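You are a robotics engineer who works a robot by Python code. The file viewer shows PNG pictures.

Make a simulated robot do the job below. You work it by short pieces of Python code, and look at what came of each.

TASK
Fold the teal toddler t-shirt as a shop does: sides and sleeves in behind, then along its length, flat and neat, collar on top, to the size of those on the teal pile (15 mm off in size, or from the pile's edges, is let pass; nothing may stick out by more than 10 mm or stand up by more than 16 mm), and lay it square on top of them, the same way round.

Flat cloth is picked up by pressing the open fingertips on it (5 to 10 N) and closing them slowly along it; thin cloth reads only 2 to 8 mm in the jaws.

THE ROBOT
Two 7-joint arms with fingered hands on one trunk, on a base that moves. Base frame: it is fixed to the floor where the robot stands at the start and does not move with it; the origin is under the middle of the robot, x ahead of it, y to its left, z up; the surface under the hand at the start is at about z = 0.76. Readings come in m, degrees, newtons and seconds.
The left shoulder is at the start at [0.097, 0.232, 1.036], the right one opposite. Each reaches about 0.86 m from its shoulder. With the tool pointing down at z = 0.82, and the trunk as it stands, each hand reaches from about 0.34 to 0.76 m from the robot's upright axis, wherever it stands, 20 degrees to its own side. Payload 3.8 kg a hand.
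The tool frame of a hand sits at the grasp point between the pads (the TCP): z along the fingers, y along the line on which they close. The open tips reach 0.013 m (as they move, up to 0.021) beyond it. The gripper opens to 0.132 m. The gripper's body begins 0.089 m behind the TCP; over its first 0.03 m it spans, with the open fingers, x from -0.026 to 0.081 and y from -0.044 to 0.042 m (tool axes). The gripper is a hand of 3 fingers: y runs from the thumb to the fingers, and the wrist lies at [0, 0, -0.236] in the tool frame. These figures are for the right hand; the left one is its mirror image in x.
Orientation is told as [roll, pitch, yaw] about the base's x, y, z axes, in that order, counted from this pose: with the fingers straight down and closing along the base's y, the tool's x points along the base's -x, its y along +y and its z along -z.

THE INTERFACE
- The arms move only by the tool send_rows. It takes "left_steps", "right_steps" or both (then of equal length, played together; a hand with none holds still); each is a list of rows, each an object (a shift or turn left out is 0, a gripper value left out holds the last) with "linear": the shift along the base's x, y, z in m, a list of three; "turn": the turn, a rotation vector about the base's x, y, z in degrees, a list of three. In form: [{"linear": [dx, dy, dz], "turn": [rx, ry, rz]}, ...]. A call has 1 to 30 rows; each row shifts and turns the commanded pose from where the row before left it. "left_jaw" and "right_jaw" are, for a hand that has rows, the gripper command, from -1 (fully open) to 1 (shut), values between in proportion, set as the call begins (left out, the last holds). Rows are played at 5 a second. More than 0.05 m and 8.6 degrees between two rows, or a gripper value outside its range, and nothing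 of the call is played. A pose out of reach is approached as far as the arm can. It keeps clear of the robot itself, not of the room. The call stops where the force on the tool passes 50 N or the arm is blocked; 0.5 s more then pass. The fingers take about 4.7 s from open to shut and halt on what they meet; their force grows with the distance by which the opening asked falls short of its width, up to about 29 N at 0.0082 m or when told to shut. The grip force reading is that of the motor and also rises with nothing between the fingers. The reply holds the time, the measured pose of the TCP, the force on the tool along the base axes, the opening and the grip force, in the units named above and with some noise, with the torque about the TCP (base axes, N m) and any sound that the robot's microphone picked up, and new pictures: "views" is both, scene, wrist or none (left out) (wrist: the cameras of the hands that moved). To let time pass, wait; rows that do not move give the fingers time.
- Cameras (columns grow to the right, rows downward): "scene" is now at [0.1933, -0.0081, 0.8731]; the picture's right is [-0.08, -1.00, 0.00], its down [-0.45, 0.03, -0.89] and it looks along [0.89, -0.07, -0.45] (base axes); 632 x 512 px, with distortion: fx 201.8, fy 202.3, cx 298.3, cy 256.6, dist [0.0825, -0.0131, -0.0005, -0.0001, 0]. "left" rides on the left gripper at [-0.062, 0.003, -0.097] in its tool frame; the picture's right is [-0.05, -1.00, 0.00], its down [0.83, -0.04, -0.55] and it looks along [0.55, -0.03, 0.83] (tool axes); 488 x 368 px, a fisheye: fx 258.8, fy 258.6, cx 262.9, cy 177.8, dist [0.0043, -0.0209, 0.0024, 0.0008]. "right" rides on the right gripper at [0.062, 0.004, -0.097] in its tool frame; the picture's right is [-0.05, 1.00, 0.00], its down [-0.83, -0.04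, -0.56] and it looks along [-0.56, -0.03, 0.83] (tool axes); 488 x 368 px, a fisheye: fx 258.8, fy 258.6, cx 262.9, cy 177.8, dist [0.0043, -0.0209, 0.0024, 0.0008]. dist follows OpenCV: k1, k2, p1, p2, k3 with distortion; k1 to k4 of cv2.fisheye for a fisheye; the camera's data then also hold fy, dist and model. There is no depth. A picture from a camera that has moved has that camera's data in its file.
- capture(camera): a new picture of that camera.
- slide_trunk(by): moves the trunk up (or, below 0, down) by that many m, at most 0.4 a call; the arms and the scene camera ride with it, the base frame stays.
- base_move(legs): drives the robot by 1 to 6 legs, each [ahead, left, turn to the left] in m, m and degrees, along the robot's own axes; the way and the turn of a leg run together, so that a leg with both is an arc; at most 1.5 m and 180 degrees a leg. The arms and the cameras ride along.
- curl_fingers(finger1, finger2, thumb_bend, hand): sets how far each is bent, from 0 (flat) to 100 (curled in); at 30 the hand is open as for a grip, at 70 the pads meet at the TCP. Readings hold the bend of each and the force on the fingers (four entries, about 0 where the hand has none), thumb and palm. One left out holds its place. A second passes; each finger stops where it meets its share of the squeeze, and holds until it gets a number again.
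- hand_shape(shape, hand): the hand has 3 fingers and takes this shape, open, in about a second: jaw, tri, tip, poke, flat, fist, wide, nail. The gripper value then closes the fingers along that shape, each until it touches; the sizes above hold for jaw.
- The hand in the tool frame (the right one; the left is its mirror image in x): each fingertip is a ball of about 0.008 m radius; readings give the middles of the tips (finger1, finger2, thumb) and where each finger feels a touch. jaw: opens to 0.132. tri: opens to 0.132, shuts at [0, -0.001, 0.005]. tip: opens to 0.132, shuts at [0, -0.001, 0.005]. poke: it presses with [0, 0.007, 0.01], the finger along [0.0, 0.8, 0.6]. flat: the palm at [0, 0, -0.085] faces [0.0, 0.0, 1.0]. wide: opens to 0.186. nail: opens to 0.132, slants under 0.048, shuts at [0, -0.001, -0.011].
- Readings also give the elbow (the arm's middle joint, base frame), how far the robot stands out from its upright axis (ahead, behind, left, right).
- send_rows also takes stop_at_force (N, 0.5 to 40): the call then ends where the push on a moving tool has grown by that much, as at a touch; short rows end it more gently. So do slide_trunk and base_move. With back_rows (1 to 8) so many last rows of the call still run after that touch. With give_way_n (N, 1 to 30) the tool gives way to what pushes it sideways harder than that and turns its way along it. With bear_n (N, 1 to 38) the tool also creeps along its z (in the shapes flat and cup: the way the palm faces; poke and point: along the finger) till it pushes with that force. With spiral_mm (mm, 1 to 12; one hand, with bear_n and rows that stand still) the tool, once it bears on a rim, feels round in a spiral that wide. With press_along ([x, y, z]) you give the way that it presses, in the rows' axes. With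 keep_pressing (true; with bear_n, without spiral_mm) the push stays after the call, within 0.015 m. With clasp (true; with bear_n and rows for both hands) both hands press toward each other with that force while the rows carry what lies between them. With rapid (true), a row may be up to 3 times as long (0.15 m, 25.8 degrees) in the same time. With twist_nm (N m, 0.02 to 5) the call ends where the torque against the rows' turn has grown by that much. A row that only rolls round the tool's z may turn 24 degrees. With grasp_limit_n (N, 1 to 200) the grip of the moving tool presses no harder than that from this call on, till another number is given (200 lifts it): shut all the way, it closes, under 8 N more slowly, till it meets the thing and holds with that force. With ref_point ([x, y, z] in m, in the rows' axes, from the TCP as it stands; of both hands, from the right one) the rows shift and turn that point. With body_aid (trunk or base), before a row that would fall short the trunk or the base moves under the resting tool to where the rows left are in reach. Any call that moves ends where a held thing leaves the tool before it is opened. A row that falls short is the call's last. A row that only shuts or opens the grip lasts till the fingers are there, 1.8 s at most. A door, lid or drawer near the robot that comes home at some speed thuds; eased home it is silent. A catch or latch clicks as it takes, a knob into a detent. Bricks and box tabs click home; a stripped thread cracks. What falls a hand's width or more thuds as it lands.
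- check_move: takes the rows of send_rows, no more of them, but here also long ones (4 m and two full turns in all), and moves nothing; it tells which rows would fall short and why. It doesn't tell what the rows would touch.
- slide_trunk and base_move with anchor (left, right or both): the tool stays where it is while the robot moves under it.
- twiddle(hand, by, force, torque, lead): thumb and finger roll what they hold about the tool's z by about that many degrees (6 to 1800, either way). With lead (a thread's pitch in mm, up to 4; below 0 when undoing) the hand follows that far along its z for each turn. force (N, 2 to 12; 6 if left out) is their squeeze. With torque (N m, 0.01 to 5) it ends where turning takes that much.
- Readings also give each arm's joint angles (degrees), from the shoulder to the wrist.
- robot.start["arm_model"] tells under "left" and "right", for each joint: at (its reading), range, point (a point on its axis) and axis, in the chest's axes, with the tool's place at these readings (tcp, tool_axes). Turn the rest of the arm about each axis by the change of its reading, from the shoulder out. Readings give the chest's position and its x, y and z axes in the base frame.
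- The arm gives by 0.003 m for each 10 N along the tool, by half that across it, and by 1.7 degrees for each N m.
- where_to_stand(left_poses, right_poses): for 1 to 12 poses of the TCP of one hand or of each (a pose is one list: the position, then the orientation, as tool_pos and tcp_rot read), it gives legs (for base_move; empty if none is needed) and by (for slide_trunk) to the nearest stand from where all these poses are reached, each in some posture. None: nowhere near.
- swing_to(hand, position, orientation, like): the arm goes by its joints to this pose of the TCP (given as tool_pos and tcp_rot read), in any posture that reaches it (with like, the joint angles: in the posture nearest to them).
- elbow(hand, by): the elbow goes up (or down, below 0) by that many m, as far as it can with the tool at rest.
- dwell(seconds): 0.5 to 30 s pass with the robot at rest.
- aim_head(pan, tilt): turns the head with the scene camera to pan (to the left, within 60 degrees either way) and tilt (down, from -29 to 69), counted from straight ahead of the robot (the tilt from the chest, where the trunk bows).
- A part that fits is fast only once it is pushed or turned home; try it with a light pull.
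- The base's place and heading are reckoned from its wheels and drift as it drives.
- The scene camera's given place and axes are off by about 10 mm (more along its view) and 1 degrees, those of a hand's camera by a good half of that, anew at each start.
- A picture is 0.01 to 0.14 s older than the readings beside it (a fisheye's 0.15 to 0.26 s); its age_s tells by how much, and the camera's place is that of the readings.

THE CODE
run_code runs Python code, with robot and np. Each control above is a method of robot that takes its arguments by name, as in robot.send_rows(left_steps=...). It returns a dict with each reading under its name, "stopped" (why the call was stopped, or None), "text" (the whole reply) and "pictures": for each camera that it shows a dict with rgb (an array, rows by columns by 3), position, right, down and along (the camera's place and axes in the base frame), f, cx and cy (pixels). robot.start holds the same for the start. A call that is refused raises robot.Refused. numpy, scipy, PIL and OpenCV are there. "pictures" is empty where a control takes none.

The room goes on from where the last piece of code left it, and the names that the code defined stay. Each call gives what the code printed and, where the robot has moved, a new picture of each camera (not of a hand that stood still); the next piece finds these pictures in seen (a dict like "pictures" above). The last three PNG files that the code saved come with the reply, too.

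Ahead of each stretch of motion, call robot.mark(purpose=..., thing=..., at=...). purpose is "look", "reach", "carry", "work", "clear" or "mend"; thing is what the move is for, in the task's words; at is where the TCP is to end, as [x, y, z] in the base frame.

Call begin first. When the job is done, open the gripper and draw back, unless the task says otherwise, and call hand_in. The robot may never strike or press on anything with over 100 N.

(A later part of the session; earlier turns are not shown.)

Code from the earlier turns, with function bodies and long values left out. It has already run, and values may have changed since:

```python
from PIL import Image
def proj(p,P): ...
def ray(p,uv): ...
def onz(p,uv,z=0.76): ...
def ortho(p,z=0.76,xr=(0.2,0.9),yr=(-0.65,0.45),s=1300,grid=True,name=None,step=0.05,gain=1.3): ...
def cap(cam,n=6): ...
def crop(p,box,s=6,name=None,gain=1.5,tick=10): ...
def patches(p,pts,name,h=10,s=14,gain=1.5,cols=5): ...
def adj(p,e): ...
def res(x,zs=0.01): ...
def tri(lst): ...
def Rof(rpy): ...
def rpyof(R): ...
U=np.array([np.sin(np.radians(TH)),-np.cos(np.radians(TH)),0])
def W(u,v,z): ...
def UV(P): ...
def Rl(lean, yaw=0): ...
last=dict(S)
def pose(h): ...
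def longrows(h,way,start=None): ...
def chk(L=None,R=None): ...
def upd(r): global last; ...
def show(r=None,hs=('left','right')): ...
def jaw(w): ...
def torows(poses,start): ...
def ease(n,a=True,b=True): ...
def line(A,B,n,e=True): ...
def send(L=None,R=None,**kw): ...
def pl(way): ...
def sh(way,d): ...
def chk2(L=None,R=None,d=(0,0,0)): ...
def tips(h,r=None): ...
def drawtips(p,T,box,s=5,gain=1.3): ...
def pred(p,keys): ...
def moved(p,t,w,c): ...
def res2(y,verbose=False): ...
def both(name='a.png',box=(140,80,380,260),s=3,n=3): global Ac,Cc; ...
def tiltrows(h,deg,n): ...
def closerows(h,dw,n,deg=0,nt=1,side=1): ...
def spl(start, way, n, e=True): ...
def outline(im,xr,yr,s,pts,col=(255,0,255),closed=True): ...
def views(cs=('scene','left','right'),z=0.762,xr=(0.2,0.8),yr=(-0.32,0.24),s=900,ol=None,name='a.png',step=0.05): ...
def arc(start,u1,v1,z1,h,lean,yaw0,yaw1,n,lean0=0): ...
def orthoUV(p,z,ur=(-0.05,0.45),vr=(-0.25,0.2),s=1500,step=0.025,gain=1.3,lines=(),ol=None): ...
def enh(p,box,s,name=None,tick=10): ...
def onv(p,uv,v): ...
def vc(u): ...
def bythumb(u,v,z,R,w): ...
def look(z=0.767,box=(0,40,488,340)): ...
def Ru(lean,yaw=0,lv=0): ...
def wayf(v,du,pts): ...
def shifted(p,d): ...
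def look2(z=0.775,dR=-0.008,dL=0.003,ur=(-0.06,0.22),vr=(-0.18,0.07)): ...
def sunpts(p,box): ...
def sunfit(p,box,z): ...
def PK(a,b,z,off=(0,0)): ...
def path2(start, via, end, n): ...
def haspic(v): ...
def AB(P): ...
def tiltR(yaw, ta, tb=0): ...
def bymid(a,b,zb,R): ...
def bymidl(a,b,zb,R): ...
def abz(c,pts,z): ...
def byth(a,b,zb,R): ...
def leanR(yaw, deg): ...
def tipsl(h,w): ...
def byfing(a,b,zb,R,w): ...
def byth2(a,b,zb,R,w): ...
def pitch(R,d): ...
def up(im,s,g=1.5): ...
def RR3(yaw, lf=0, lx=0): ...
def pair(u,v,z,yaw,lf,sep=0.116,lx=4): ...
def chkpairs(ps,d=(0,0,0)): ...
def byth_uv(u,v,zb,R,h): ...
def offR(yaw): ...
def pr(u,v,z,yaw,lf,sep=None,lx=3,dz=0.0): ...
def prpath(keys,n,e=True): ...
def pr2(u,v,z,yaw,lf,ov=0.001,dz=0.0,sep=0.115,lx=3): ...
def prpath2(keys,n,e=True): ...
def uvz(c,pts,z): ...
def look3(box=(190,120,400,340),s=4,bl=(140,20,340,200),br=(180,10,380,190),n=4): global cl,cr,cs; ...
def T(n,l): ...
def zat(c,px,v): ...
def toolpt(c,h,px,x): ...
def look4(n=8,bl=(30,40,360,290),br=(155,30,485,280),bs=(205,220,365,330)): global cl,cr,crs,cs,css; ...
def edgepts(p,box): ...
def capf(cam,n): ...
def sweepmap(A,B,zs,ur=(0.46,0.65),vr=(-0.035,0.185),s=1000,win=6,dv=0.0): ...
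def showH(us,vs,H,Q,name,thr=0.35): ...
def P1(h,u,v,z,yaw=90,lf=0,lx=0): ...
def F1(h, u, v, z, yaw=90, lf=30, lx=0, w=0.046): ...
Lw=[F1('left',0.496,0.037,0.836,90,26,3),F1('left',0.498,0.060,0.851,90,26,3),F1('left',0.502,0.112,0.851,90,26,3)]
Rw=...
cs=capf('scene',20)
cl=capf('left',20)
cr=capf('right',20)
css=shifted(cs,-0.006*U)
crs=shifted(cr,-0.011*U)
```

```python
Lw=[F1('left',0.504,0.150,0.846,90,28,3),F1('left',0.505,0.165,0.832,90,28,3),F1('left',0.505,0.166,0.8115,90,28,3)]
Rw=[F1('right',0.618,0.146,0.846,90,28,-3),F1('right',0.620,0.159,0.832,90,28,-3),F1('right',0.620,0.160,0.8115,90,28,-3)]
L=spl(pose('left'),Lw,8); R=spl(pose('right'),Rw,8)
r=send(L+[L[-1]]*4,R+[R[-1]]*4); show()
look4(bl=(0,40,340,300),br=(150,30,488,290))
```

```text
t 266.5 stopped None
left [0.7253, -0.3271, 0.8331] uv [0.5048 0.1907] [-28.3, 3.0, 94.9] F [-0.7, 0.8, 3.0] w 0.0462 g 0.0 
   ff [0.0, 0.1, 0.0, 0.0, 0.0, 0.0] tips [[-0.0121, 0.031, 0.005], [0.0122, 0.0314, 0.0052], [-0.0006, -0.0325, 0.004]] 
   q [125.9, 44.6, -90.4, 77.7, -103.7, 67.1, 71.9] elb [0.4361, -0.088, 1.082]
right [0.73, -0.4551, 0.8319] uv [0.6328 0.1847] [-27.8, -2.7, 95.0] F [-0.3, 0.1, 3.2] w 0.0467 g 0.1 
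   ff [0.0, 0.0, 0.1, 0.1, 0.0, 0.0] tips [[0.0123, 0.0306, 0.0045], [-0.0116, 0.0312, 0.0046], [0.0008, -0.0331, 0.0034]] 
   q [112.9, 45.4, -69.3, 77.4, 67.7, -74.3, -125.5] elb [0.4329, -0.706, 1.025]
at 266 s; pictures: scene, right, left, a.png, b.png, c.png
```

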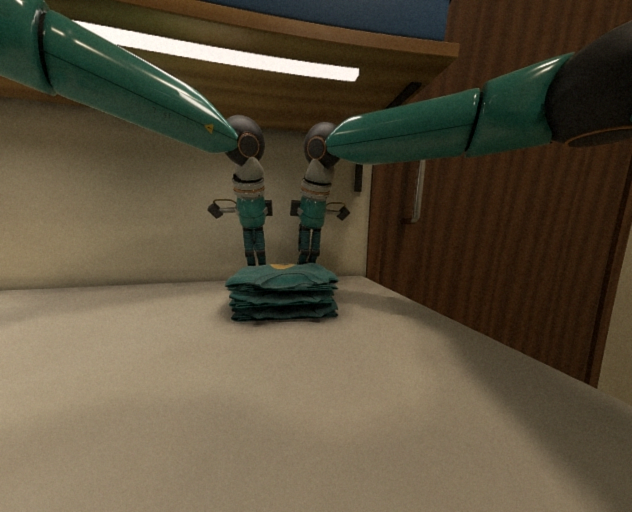

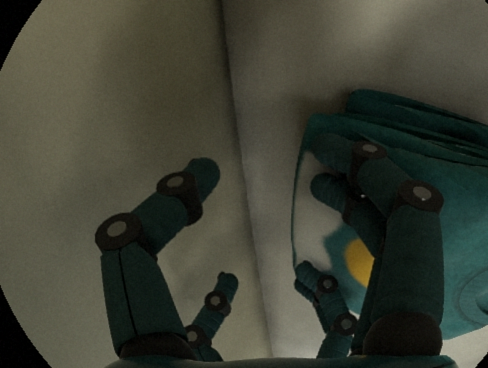

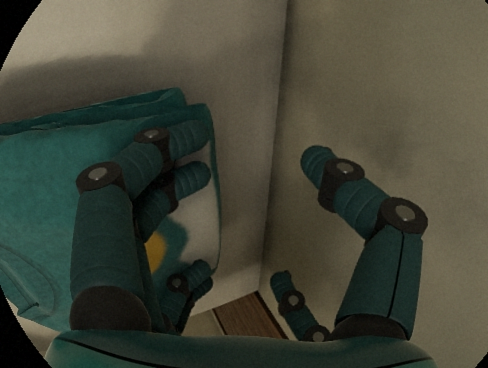

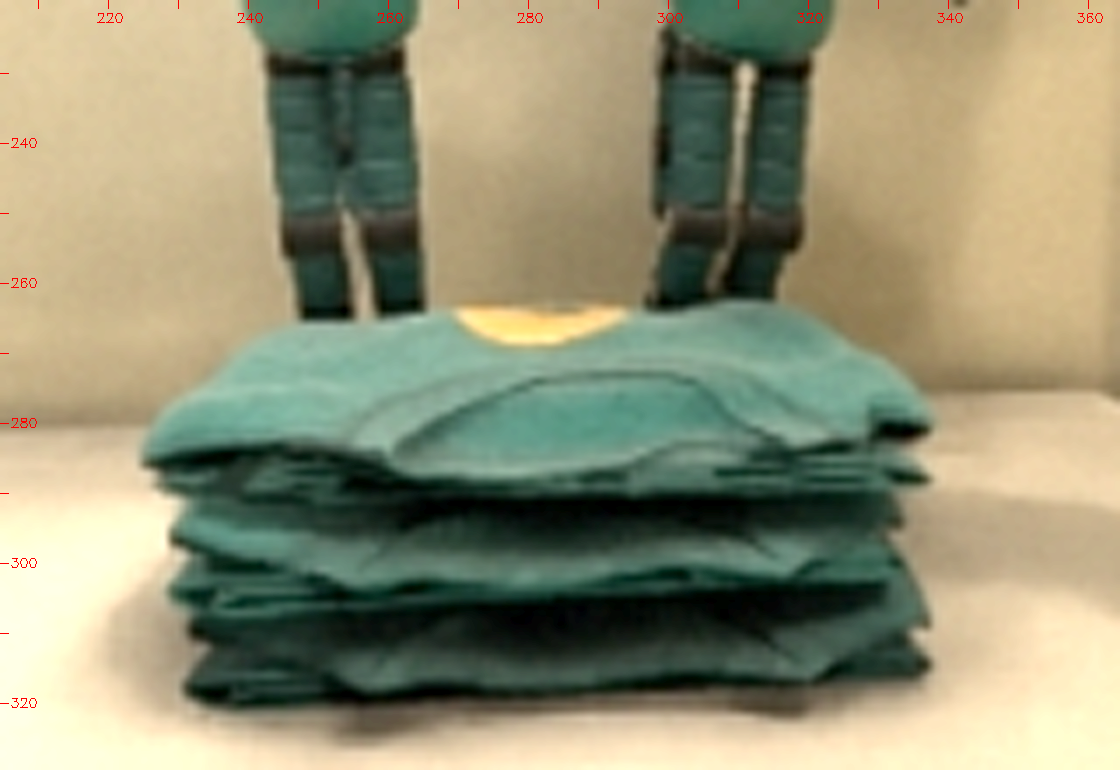

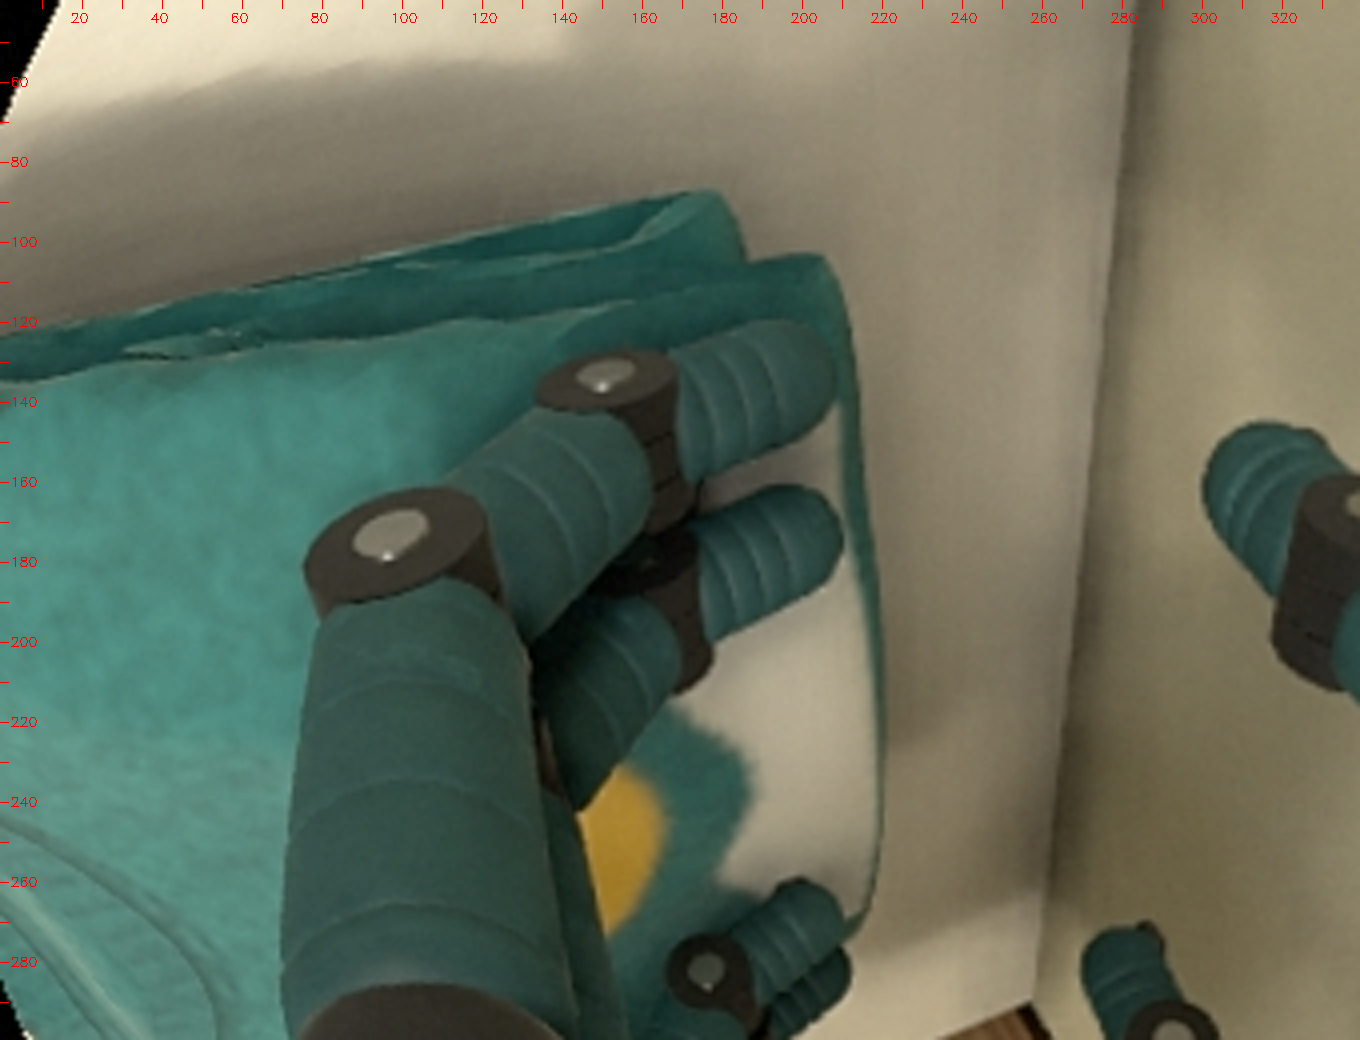

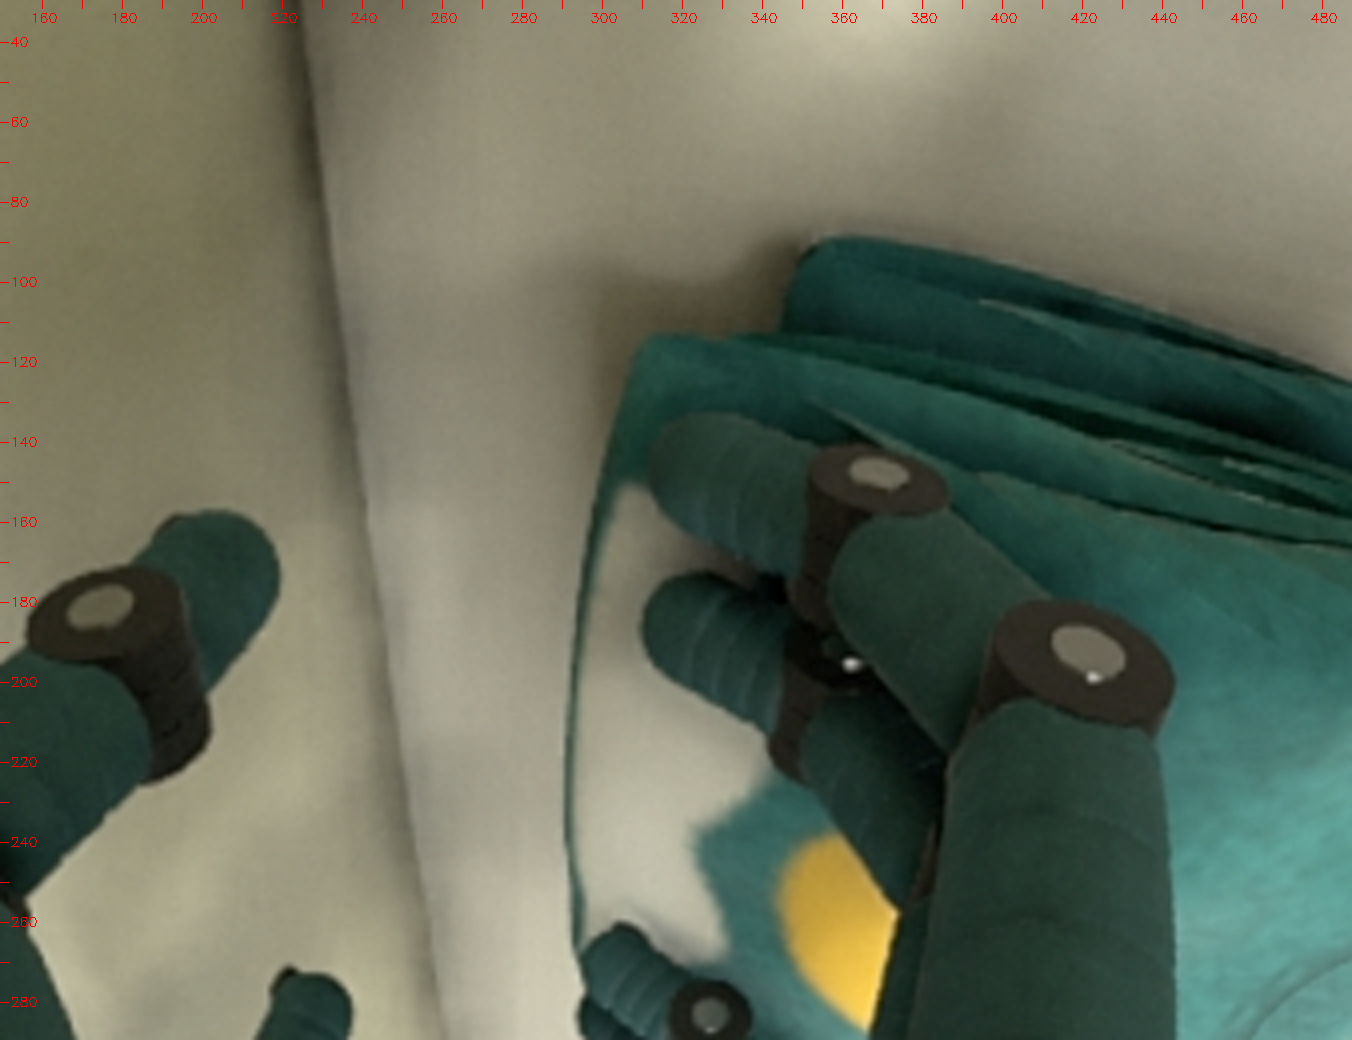

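```python
print('table right edge',uvz(cs,[(368,276),(450,315),(530,352),(630,403)],0.76))
print('handle',[zat(cs,(425,170),v) for v in (0.1,0.2,0.3,0.4)])
print('bracket',zat(cs,(358,150),0.25),zat(cs,(415,84),0.06))
print('elbow uv',UV(last['right_elbow']))
Ln=F1('left',0.437,0.042,0.811,90,28,0); Rn=F1('right',0.676,0.042,0.811,90,28,0)
chk2([F1('left',0.49,0.15,0.848,90,28,3),F1('left',0.44,0.06,0.845,90,28,0),Ln],[F1('right',0.63,0.15,0.848,90,28,-3),F1('right',0.674,0.06,0.845,90,28,0),Rn])
Image.fromarray(crop(cr,(0,0,488,368),2,gain=1.5,tick=0)).save('a.png')
```

```text
table right edge [[829.0, 234.0], [826.0, -32.0], [827.0, -127.0], [820.0, -193.0]]
handle [array([0.8667, 0.1   , 1.0177]), array([0.9479, 0.2   , 1.0464]), array([1.0291, 0.3   , 1.0751]), array([1.1102, 0.4   , 1.1038])]
bracket [0.7859 0.25   1.106 ] [0.7953 0.06   1.1419]
elbow uv [ 0.85793378 -0.13235423]
   every row is in reach
at 266 s; pictures: scene, a.png
```

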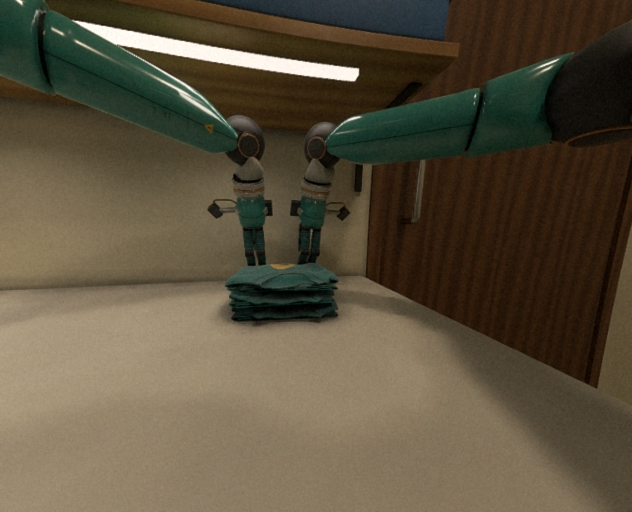

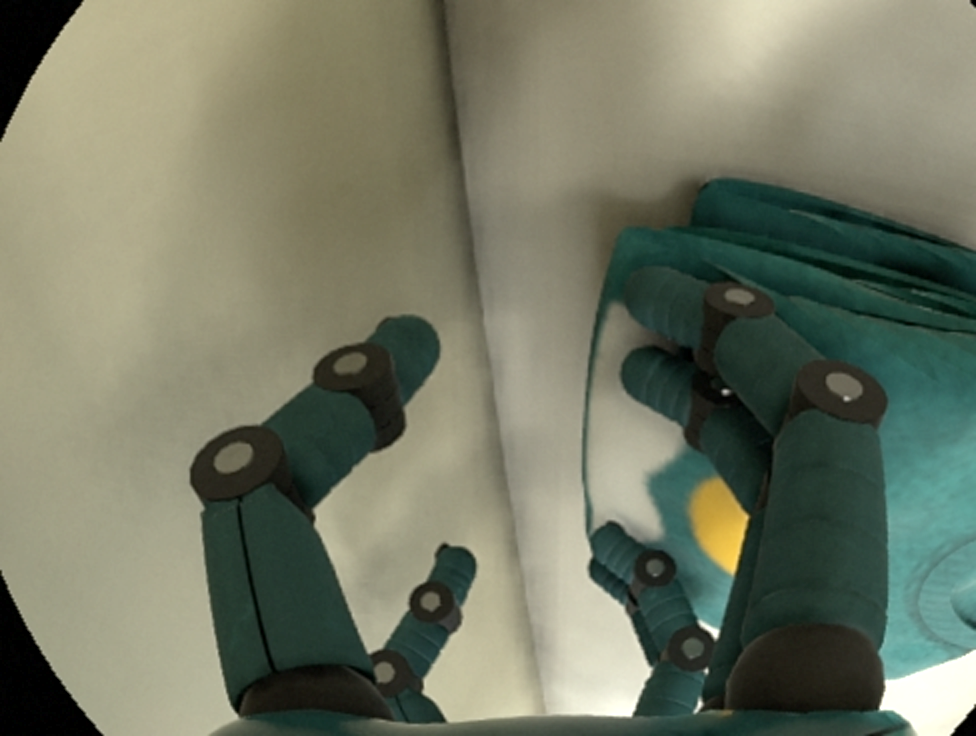

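```python
robot.mark(purpose='work',thing='teal t-shirt',at=[float(a) for a in Rn[0]])
Lw=[F1('left',0.504,0.164,0.834,90,28,3),F1('left',0.485,0.140,0.847,90,28,2),F1('left',0.442,0.070,0.838,90,28,0),F1('left',0.435,0.043,0.812,90,28,0)]
Rw=[F1('right',0.621,0.158,0.834,90,28,-3),F1('right',0.636,0.136,0.847,90,28,-2),F1('right',0.673,0.070,0.838,90,28,0),F1('right',0.679,0.045,0.812,90,28,0)]
r=send(spl(pose('left'),Lw,12),spl(pose('right'),Rw,12)); show()
cs=capf('scene',16); cl=capf('left',16); cr=capf('right',16); css=shifted(cs,-0.006*U); crs=shifted(cr,-0.011*U); N6=dict(cl=cl,crs=crs,css=css)
crop(cs,(190,245,375,325),7,'a.png',gain=2.2); crop(cl,(60,120,400,330),4,'b.png',gain=1.7); crop(cr,(120,120,460,330),4,'c.png',gain=1.8);
```

```text
t 269.3 stopped None
left [0.5977, -0.2671, 0.8289] uv [0.4344 0.0686] [-28.0, -0.1, 94.7] F [-0.4, 0.6, -0.3] w 0.0462 g 0.0 
   ff [0.0, 0.0, 0.0, 0.0, 0.0, 0.0] tips [[-0.0121, 0.031, 0.005], [0.0125, 0.0313, 0.0058], [-0.0006, -0.0325, 0.004]] 
   q [128.0, 62.3, -93.3, 114.7, -109.7, 73.7, 90.6] elb [0.3979, -0.0002, 1.108]
right [0.6225, -0.5218, 0.8298] uv [0.6902 0.072 ] [-28.5, -0.2, 95.0] F [0.1, 0.3, -0.6] w 0.0467 g 0.1 
   ff [0.0, 0.0, 0.1, 0.2, 0.0, 0.1] tips [[0.0122, 0.0313, 0.0048], [-0.0116, 0.0312, 0.0046], [0.0008, -0.0331, 0.0034]] 
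   q [108.0, 64.5, -68.8, 111.4, 65.4, -79.1, -111.1] elb [0.387, -0.805, 1.035]
at 269 s; pictures: scene, right, left, a.png, b.png, c.png
```

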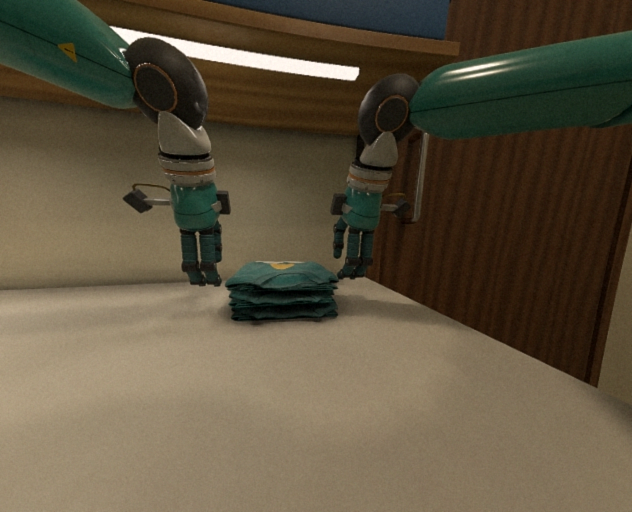

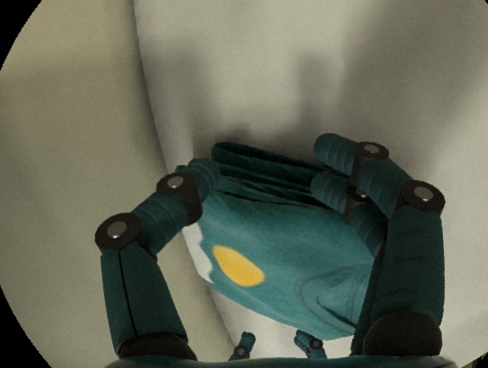

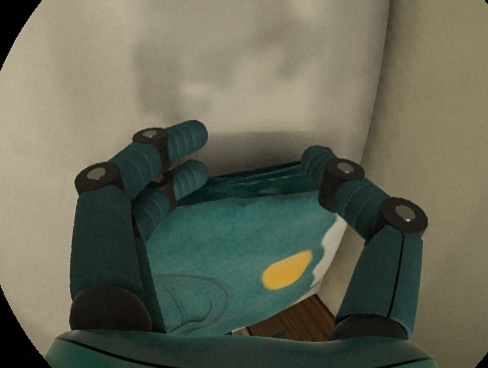

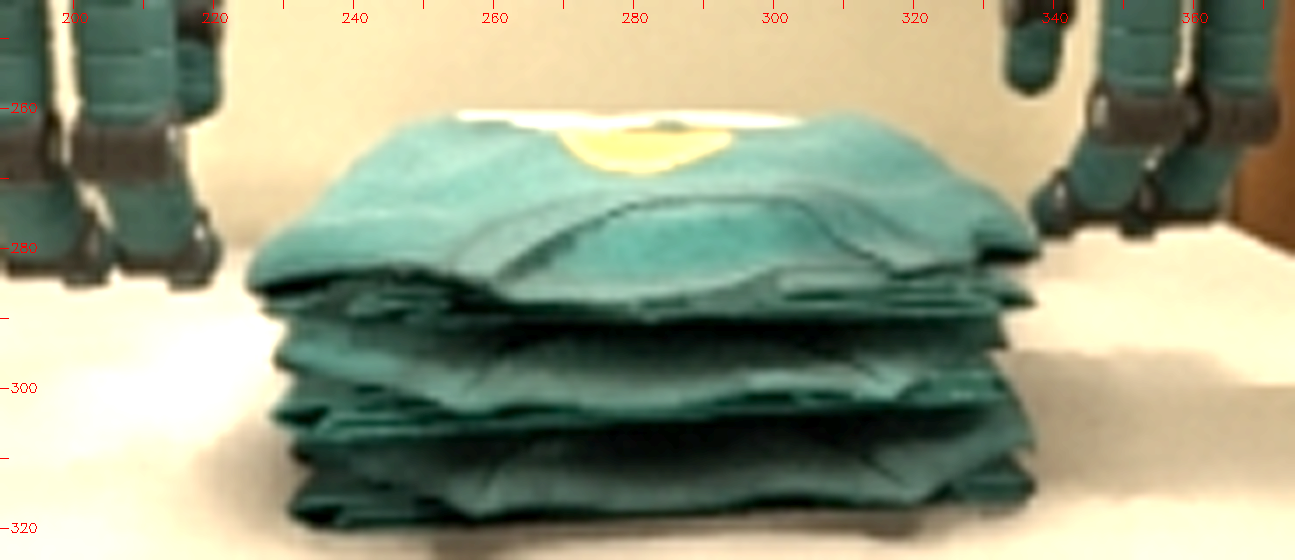

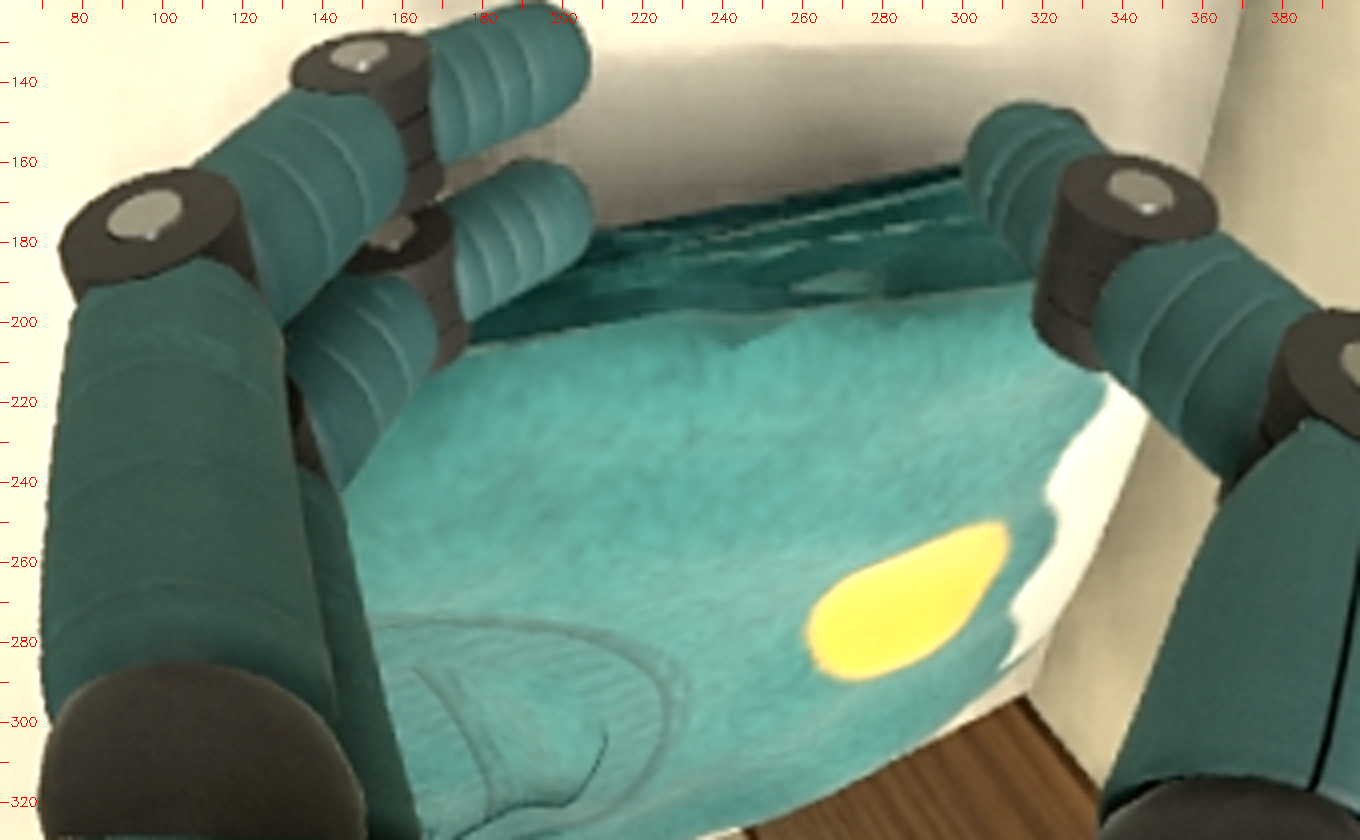

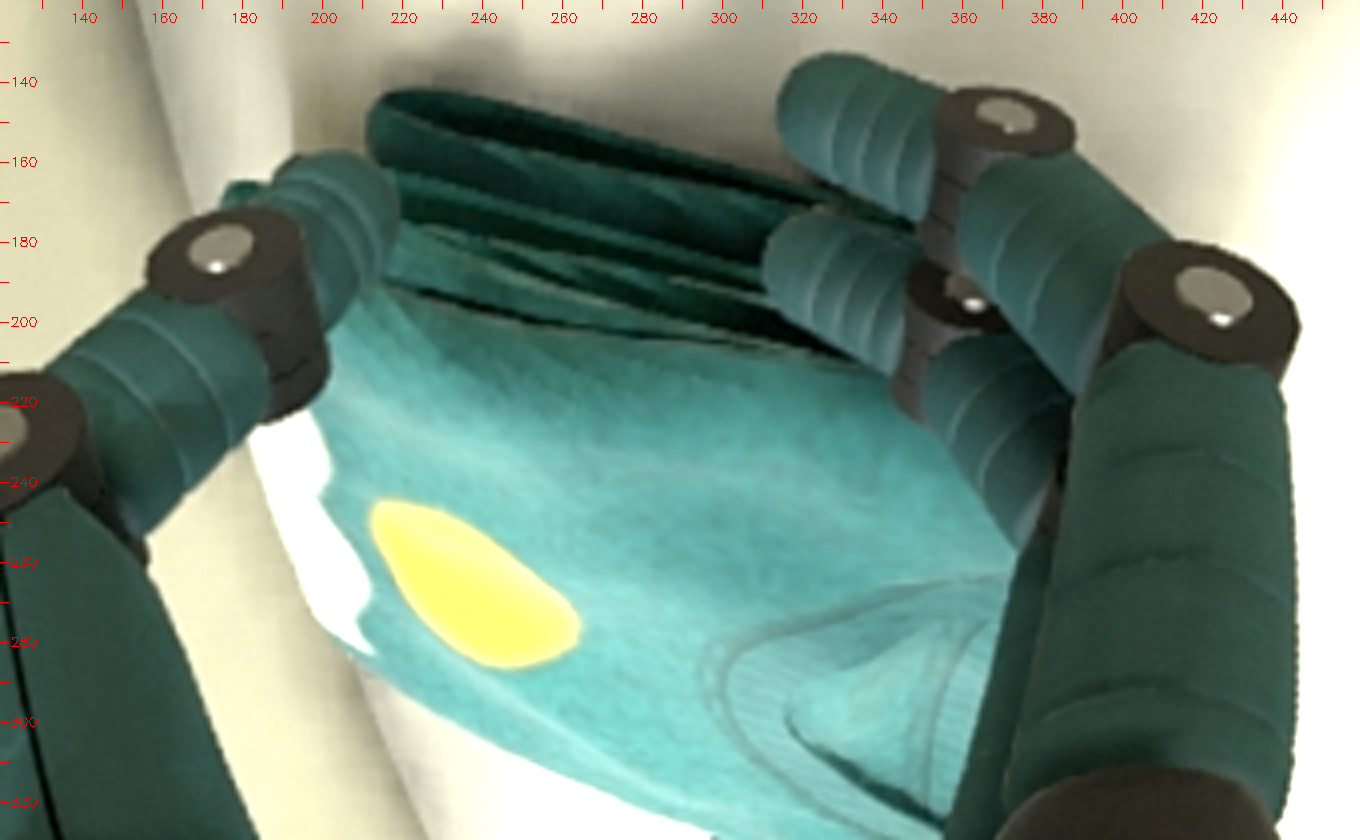

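```python
La=F1('left',0.454,0.038,0.812,90,28,0); Ra=F1('right',0.659,0.040,0.812,90,28,0)
r=send(line(pose('left'),La,5),line(pose('right'),Ra,5)); show()
cs=capf('scene',16); cl=capf('left',8); cr=capf('right',8); css=shifted(cs,-0.006*U); crs=shifted(cr,-0.011*U)
crop(cs,(190,245,375,325),7,'a.png',gain=2.2); crop(cl,(60,120,400,330),4,'b.png',gain=1.7); crop(cr,(120,120,460,330),4,'c.png',gain=1.8);
```

```text
t 270.7 stopped None
left [0.5933, -0.2871, 0.8306] uv [0.4539 0.0625] [-27.9, -0.1, 94.7] F [-0.2, 0.8, -0.3] w 0.0462 g 0.1 
   ff [0.1, 0.0, 0.1, 0.0, 0.1, 0.0] tips [[-0.0121, 0.031, 0.005], [0.0125, 0.0313, 0.0058], [-0.0006, -0.0325, 0.004]] 
   q [128.4, 59.1, -92.5, 113.9, -109.3, 75.2, 92.6] elb [0.407, -0.0158, 1.1081]
right [0.6146, -0.5021, 0.8305] uv [0.67   0.0658] [-27.9, 0.2, 94.9] F [0.4, -0.2, -0.4] w 0.0467 g 0.0 
   ff [0.1, 0.0, 0.0, 0.0, 0.0, 0.0] tips [[0.0122, 0.0313, 0.0048], [-0.0116, 0.0312, 0.0046], [0.0008, -0.0331, 0.0034]] 
   q [109.2, 61.4, -69.1, 111.4, 65.3, -81.6, -108.6] elb [0.397, -0.79, 1.0341]
at 271 s; pictures: scene, right, left, a.png, b.png, c.png
```

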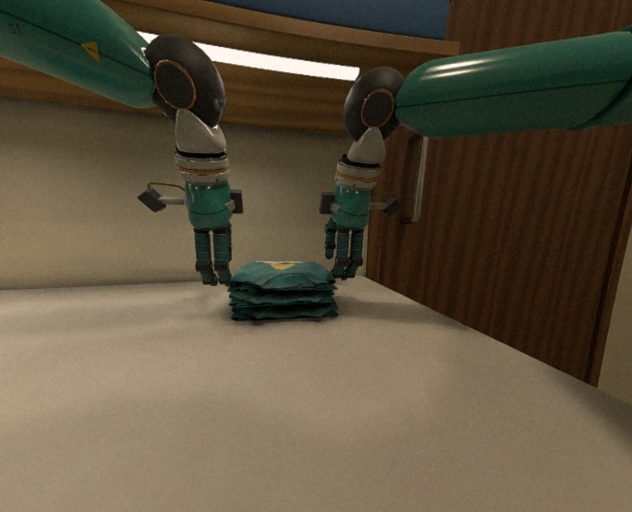

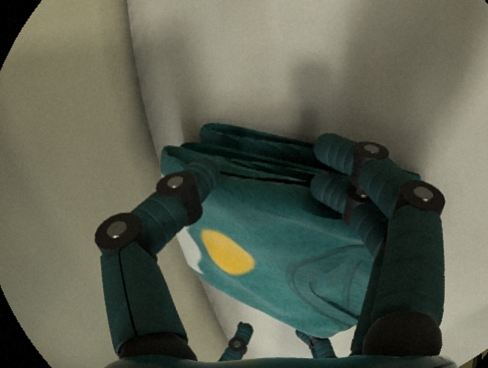

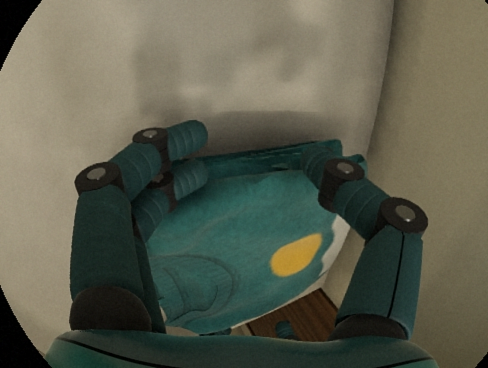

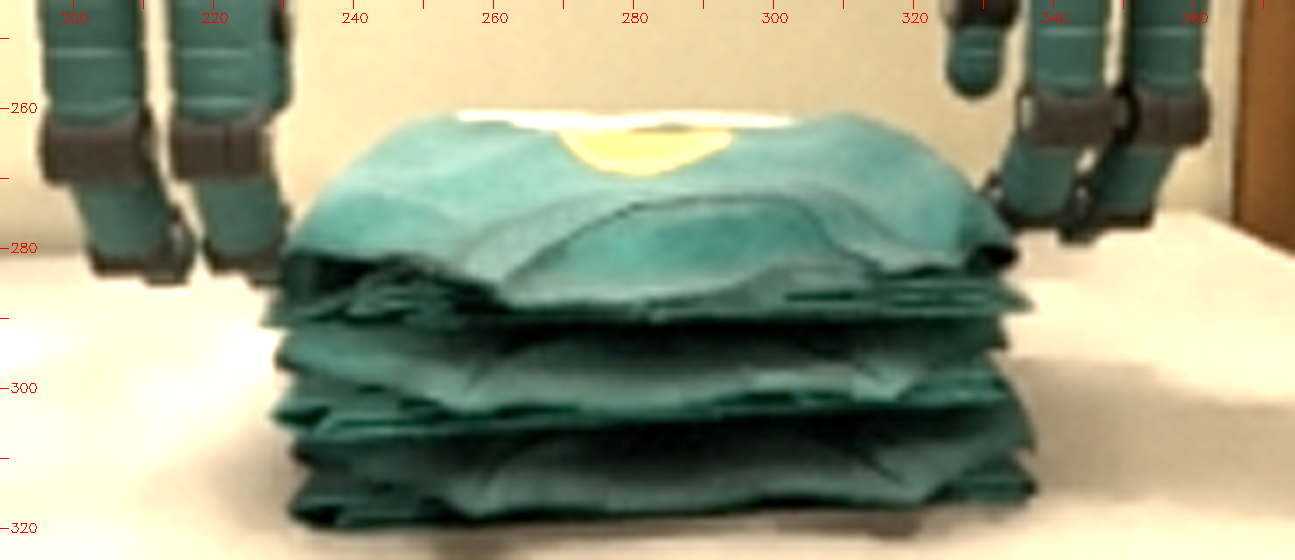

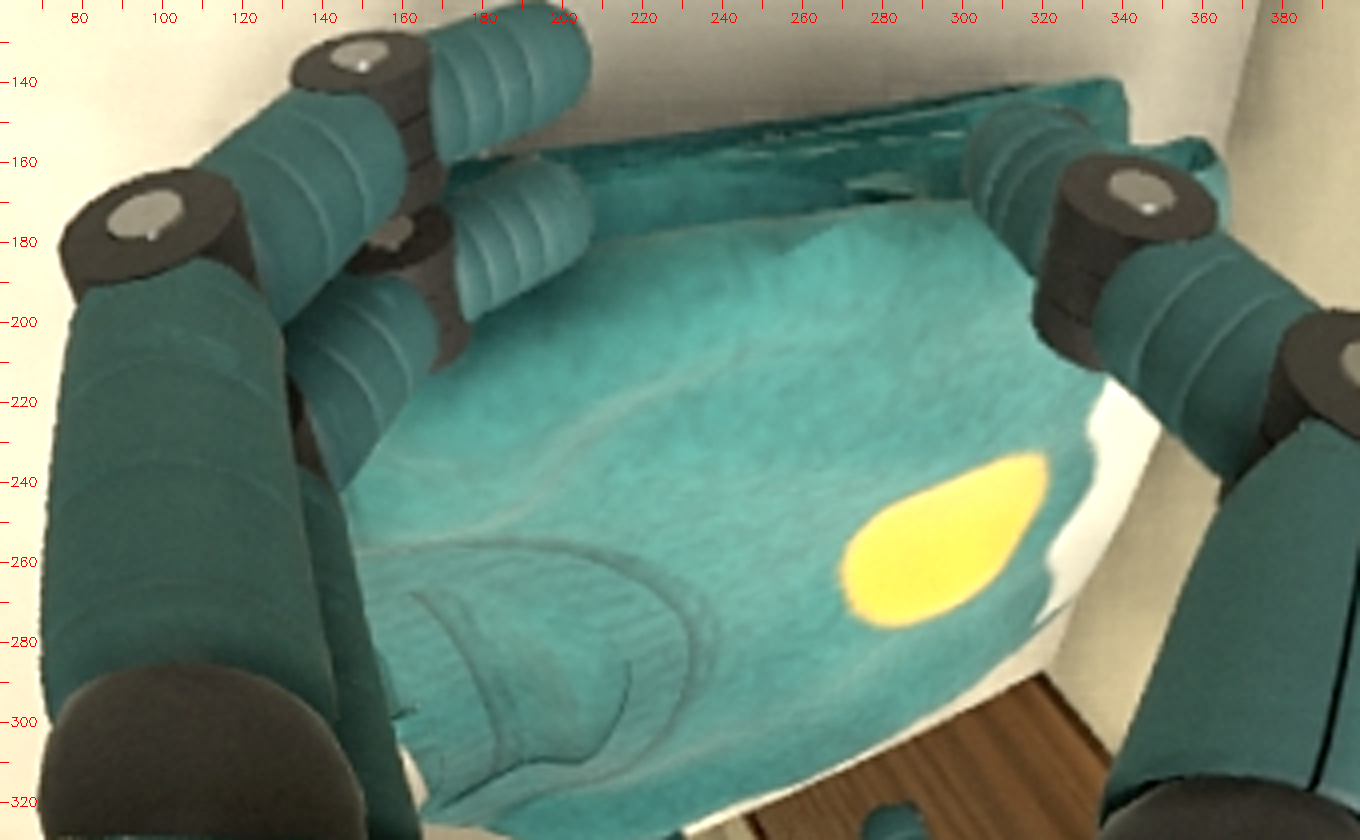

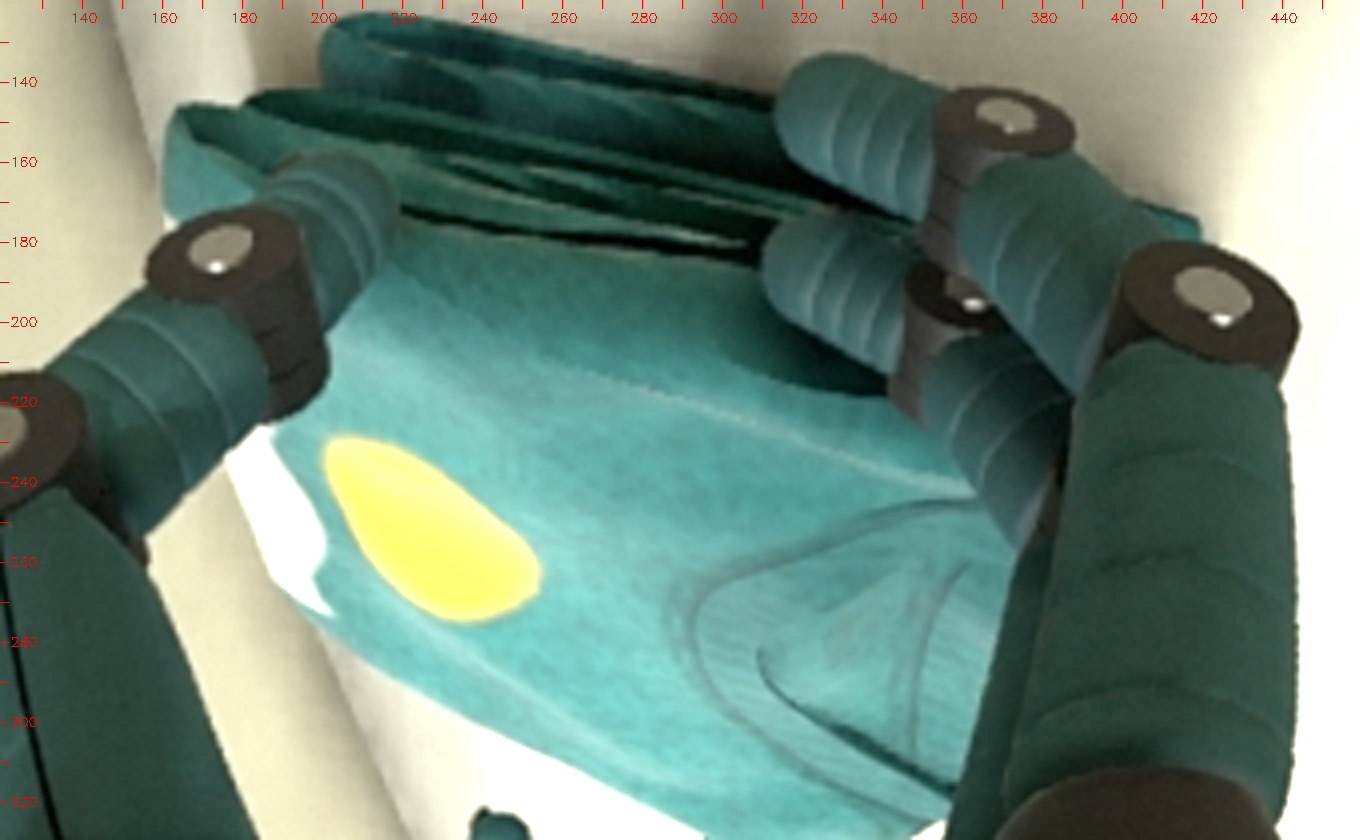

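```python
import inspect
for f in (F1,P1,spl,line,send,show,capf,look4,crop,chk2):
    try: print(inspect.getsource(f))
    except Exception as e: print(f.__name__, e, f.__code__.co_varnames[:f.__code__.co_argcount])
p=capf('scene',4)
print(type(p), p.keys() if hasattr(p,'keys') else '')
crop(p,(190,230,380,360),6,'now.png',1.5)
print(pose('left'),pose('right'))
```

```text
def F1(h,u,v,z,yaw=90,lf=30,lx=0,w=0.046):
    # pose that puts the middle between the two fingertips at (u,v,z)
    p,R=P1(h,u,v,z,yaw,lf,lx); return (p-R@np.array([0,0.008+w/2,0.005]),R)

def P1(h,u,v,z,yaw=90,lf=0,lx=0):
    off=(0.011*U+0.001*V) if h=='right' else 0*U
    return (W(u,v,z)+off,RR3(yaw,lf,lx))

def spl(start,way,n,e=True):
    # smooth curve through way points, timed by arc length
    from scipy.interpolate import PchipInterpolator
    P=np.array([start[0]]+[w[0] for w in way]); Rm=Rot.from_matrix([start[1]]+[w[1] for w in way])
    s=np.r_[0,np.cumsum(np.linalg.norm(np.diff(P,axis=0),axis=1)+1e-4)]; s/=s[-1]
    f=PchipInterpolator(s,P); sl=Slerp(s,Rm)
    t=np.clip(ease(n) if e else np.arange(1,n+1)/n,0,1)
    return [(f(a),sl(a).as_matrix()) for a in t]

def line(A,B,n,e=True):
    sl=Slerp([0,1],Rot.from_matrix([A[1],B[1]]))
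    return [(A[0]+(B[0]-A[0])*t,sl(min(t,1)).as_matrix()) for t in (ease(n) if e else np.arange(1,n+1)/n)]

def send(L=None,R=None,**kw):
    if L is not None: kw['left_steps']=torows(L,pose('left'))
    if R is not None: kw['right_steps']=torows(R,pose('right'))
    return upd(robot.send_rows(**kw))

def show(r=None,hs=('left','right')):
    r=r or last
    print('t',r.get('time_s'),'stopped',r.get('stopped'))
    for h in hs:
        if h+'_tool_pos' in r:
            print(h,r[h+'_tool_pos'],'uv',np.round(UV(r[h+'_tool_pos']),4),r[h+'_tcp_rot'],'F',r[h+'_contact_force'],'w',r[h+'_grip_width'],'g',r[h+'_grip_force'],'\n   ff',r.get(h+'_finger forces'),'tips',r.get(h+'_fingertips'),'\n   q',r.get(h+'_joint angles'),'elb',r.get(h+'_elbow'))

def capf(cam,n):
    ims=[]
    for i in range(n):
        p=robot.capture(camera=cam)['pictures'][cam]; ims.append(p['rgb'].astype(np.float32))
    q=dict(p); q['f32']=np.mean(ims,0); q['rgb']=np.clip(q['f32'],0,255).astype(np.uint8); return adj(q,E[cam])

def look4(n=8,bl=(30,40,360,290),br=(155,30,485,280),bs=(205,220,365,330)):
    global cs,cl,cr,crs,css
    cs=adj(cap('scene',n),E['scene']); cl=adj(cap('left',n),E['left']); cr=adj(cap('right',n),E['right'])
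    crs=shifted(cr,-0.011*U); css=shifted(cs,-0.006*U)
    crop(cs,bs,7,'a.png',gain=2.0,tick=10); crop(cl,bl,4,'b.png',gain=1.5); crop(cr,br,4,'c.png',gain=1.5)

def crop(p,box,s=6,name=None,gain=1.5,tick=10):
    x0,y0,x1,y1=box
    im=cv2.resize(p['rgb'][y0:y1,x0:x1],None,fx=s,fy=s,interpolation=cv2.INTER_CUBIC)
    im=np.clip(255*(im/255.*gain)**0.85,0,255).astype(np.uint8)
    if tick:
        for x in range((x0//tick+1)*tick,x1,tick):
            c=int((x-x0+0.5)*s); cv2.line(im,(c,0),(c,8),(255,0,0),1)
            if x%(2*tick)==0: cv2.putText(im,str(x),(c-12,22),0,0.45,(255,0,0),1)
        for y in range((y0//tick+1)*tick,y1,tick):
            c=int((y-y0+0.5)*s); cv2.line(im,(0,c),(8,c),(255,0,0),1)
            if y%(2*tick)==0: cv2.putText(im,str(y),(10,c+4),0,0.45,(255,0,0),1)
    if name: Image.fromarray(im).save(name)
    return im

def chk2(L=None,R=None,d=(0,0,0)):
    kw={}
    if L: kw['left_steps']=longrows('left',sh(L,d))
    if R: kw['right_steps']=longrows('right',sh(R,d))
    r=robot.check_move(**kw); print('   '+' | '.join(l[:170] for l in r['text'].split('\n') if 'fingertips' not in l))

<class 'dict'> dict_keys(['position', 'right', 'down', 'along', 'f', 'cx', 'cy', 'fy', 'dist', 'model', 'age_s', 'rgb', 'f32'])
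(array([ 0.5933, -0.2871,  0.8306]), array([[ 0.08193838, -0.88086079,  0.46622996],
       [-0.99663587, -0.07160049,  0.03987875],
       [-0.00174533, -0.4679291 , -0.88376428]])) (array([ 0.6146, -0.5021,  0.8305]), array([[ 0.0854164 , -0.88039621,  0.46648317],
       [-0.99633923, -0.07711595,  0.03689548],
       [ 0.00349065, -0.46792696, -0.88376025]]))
at 271 s; pictures: now.png
```

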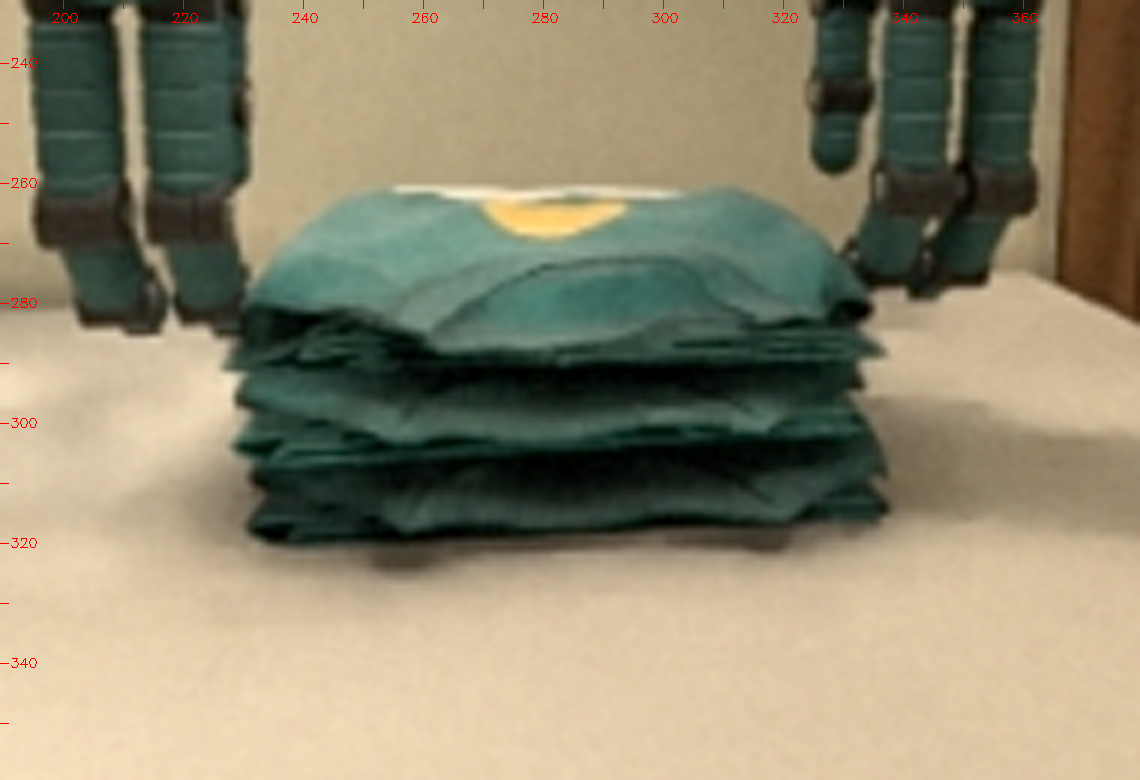

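```python
Lw=[F1('left',0.438,0.038,0.816,90,28,0),F1('left',0.432,0.020,0.845,90,28,0)]
Rw=[F1('right',0.675,0.040,0.816,90,28,0),F1('right',0.681,0.020,0.845,90,28,0)]
print(Lw[-1][0],Rw[-1][0])
robot.mark(purpose='clear',thing='teal toddler t-shirt',at=[float(x) for x in Lw[-1][0]])
r=send(spl(pose('left'),Lw,7),spl(pose('right'),Rw,7))
show()
look4()
```

```text
[ 0.57401494 -0.2667174   0.86396836] [ 0.59676767 -0.52572187  0.86396836]
t 272.6 stopped None
left [0.5743, -0.2665, 0.8638] uv [0.4318 0.0453] [-28.0, 0.0, 95.1] F [-0.3, 0.6, -0.7] w 0.0462 g 0.1 
   ff [0.0, 0.0, 0.0, 0.0, 0.1, 0.0] tips [[-0.0121, 0.031, 0.005], [0.0125, 0.0313, 0.0058], [-0.0006, -0.0325, 0.004]] 
   q [132.0, 64.7, -91.4, 119.3, -105.4, 77.4, 92.0] elb [0.388, 0.008, 1.1277]
right [0.5964, -0.5257, 0.864] uv [0.6919 0.0457] [-28.0, -0.3, 94.4] F [0.0, 0.1, -0.3] w 0.0467 g 0.0 
   ff [0.0, 0.0, 0.0, 0.0, 0.0, 0.1] tips [[0.0122, 0.0313, 0.0048], [-0.0116, 0.0312, 0.0046], [0.0008, -0.0331, 0.0034]] 
   q [110.5, 67.4, -65.9, 116.5, 69.9, -83.6, -109.0] elb [0.3791, -0.8138, 1.0519]
at 273 s; pictures: scene, right, left, a.png, b.png, c.png
```

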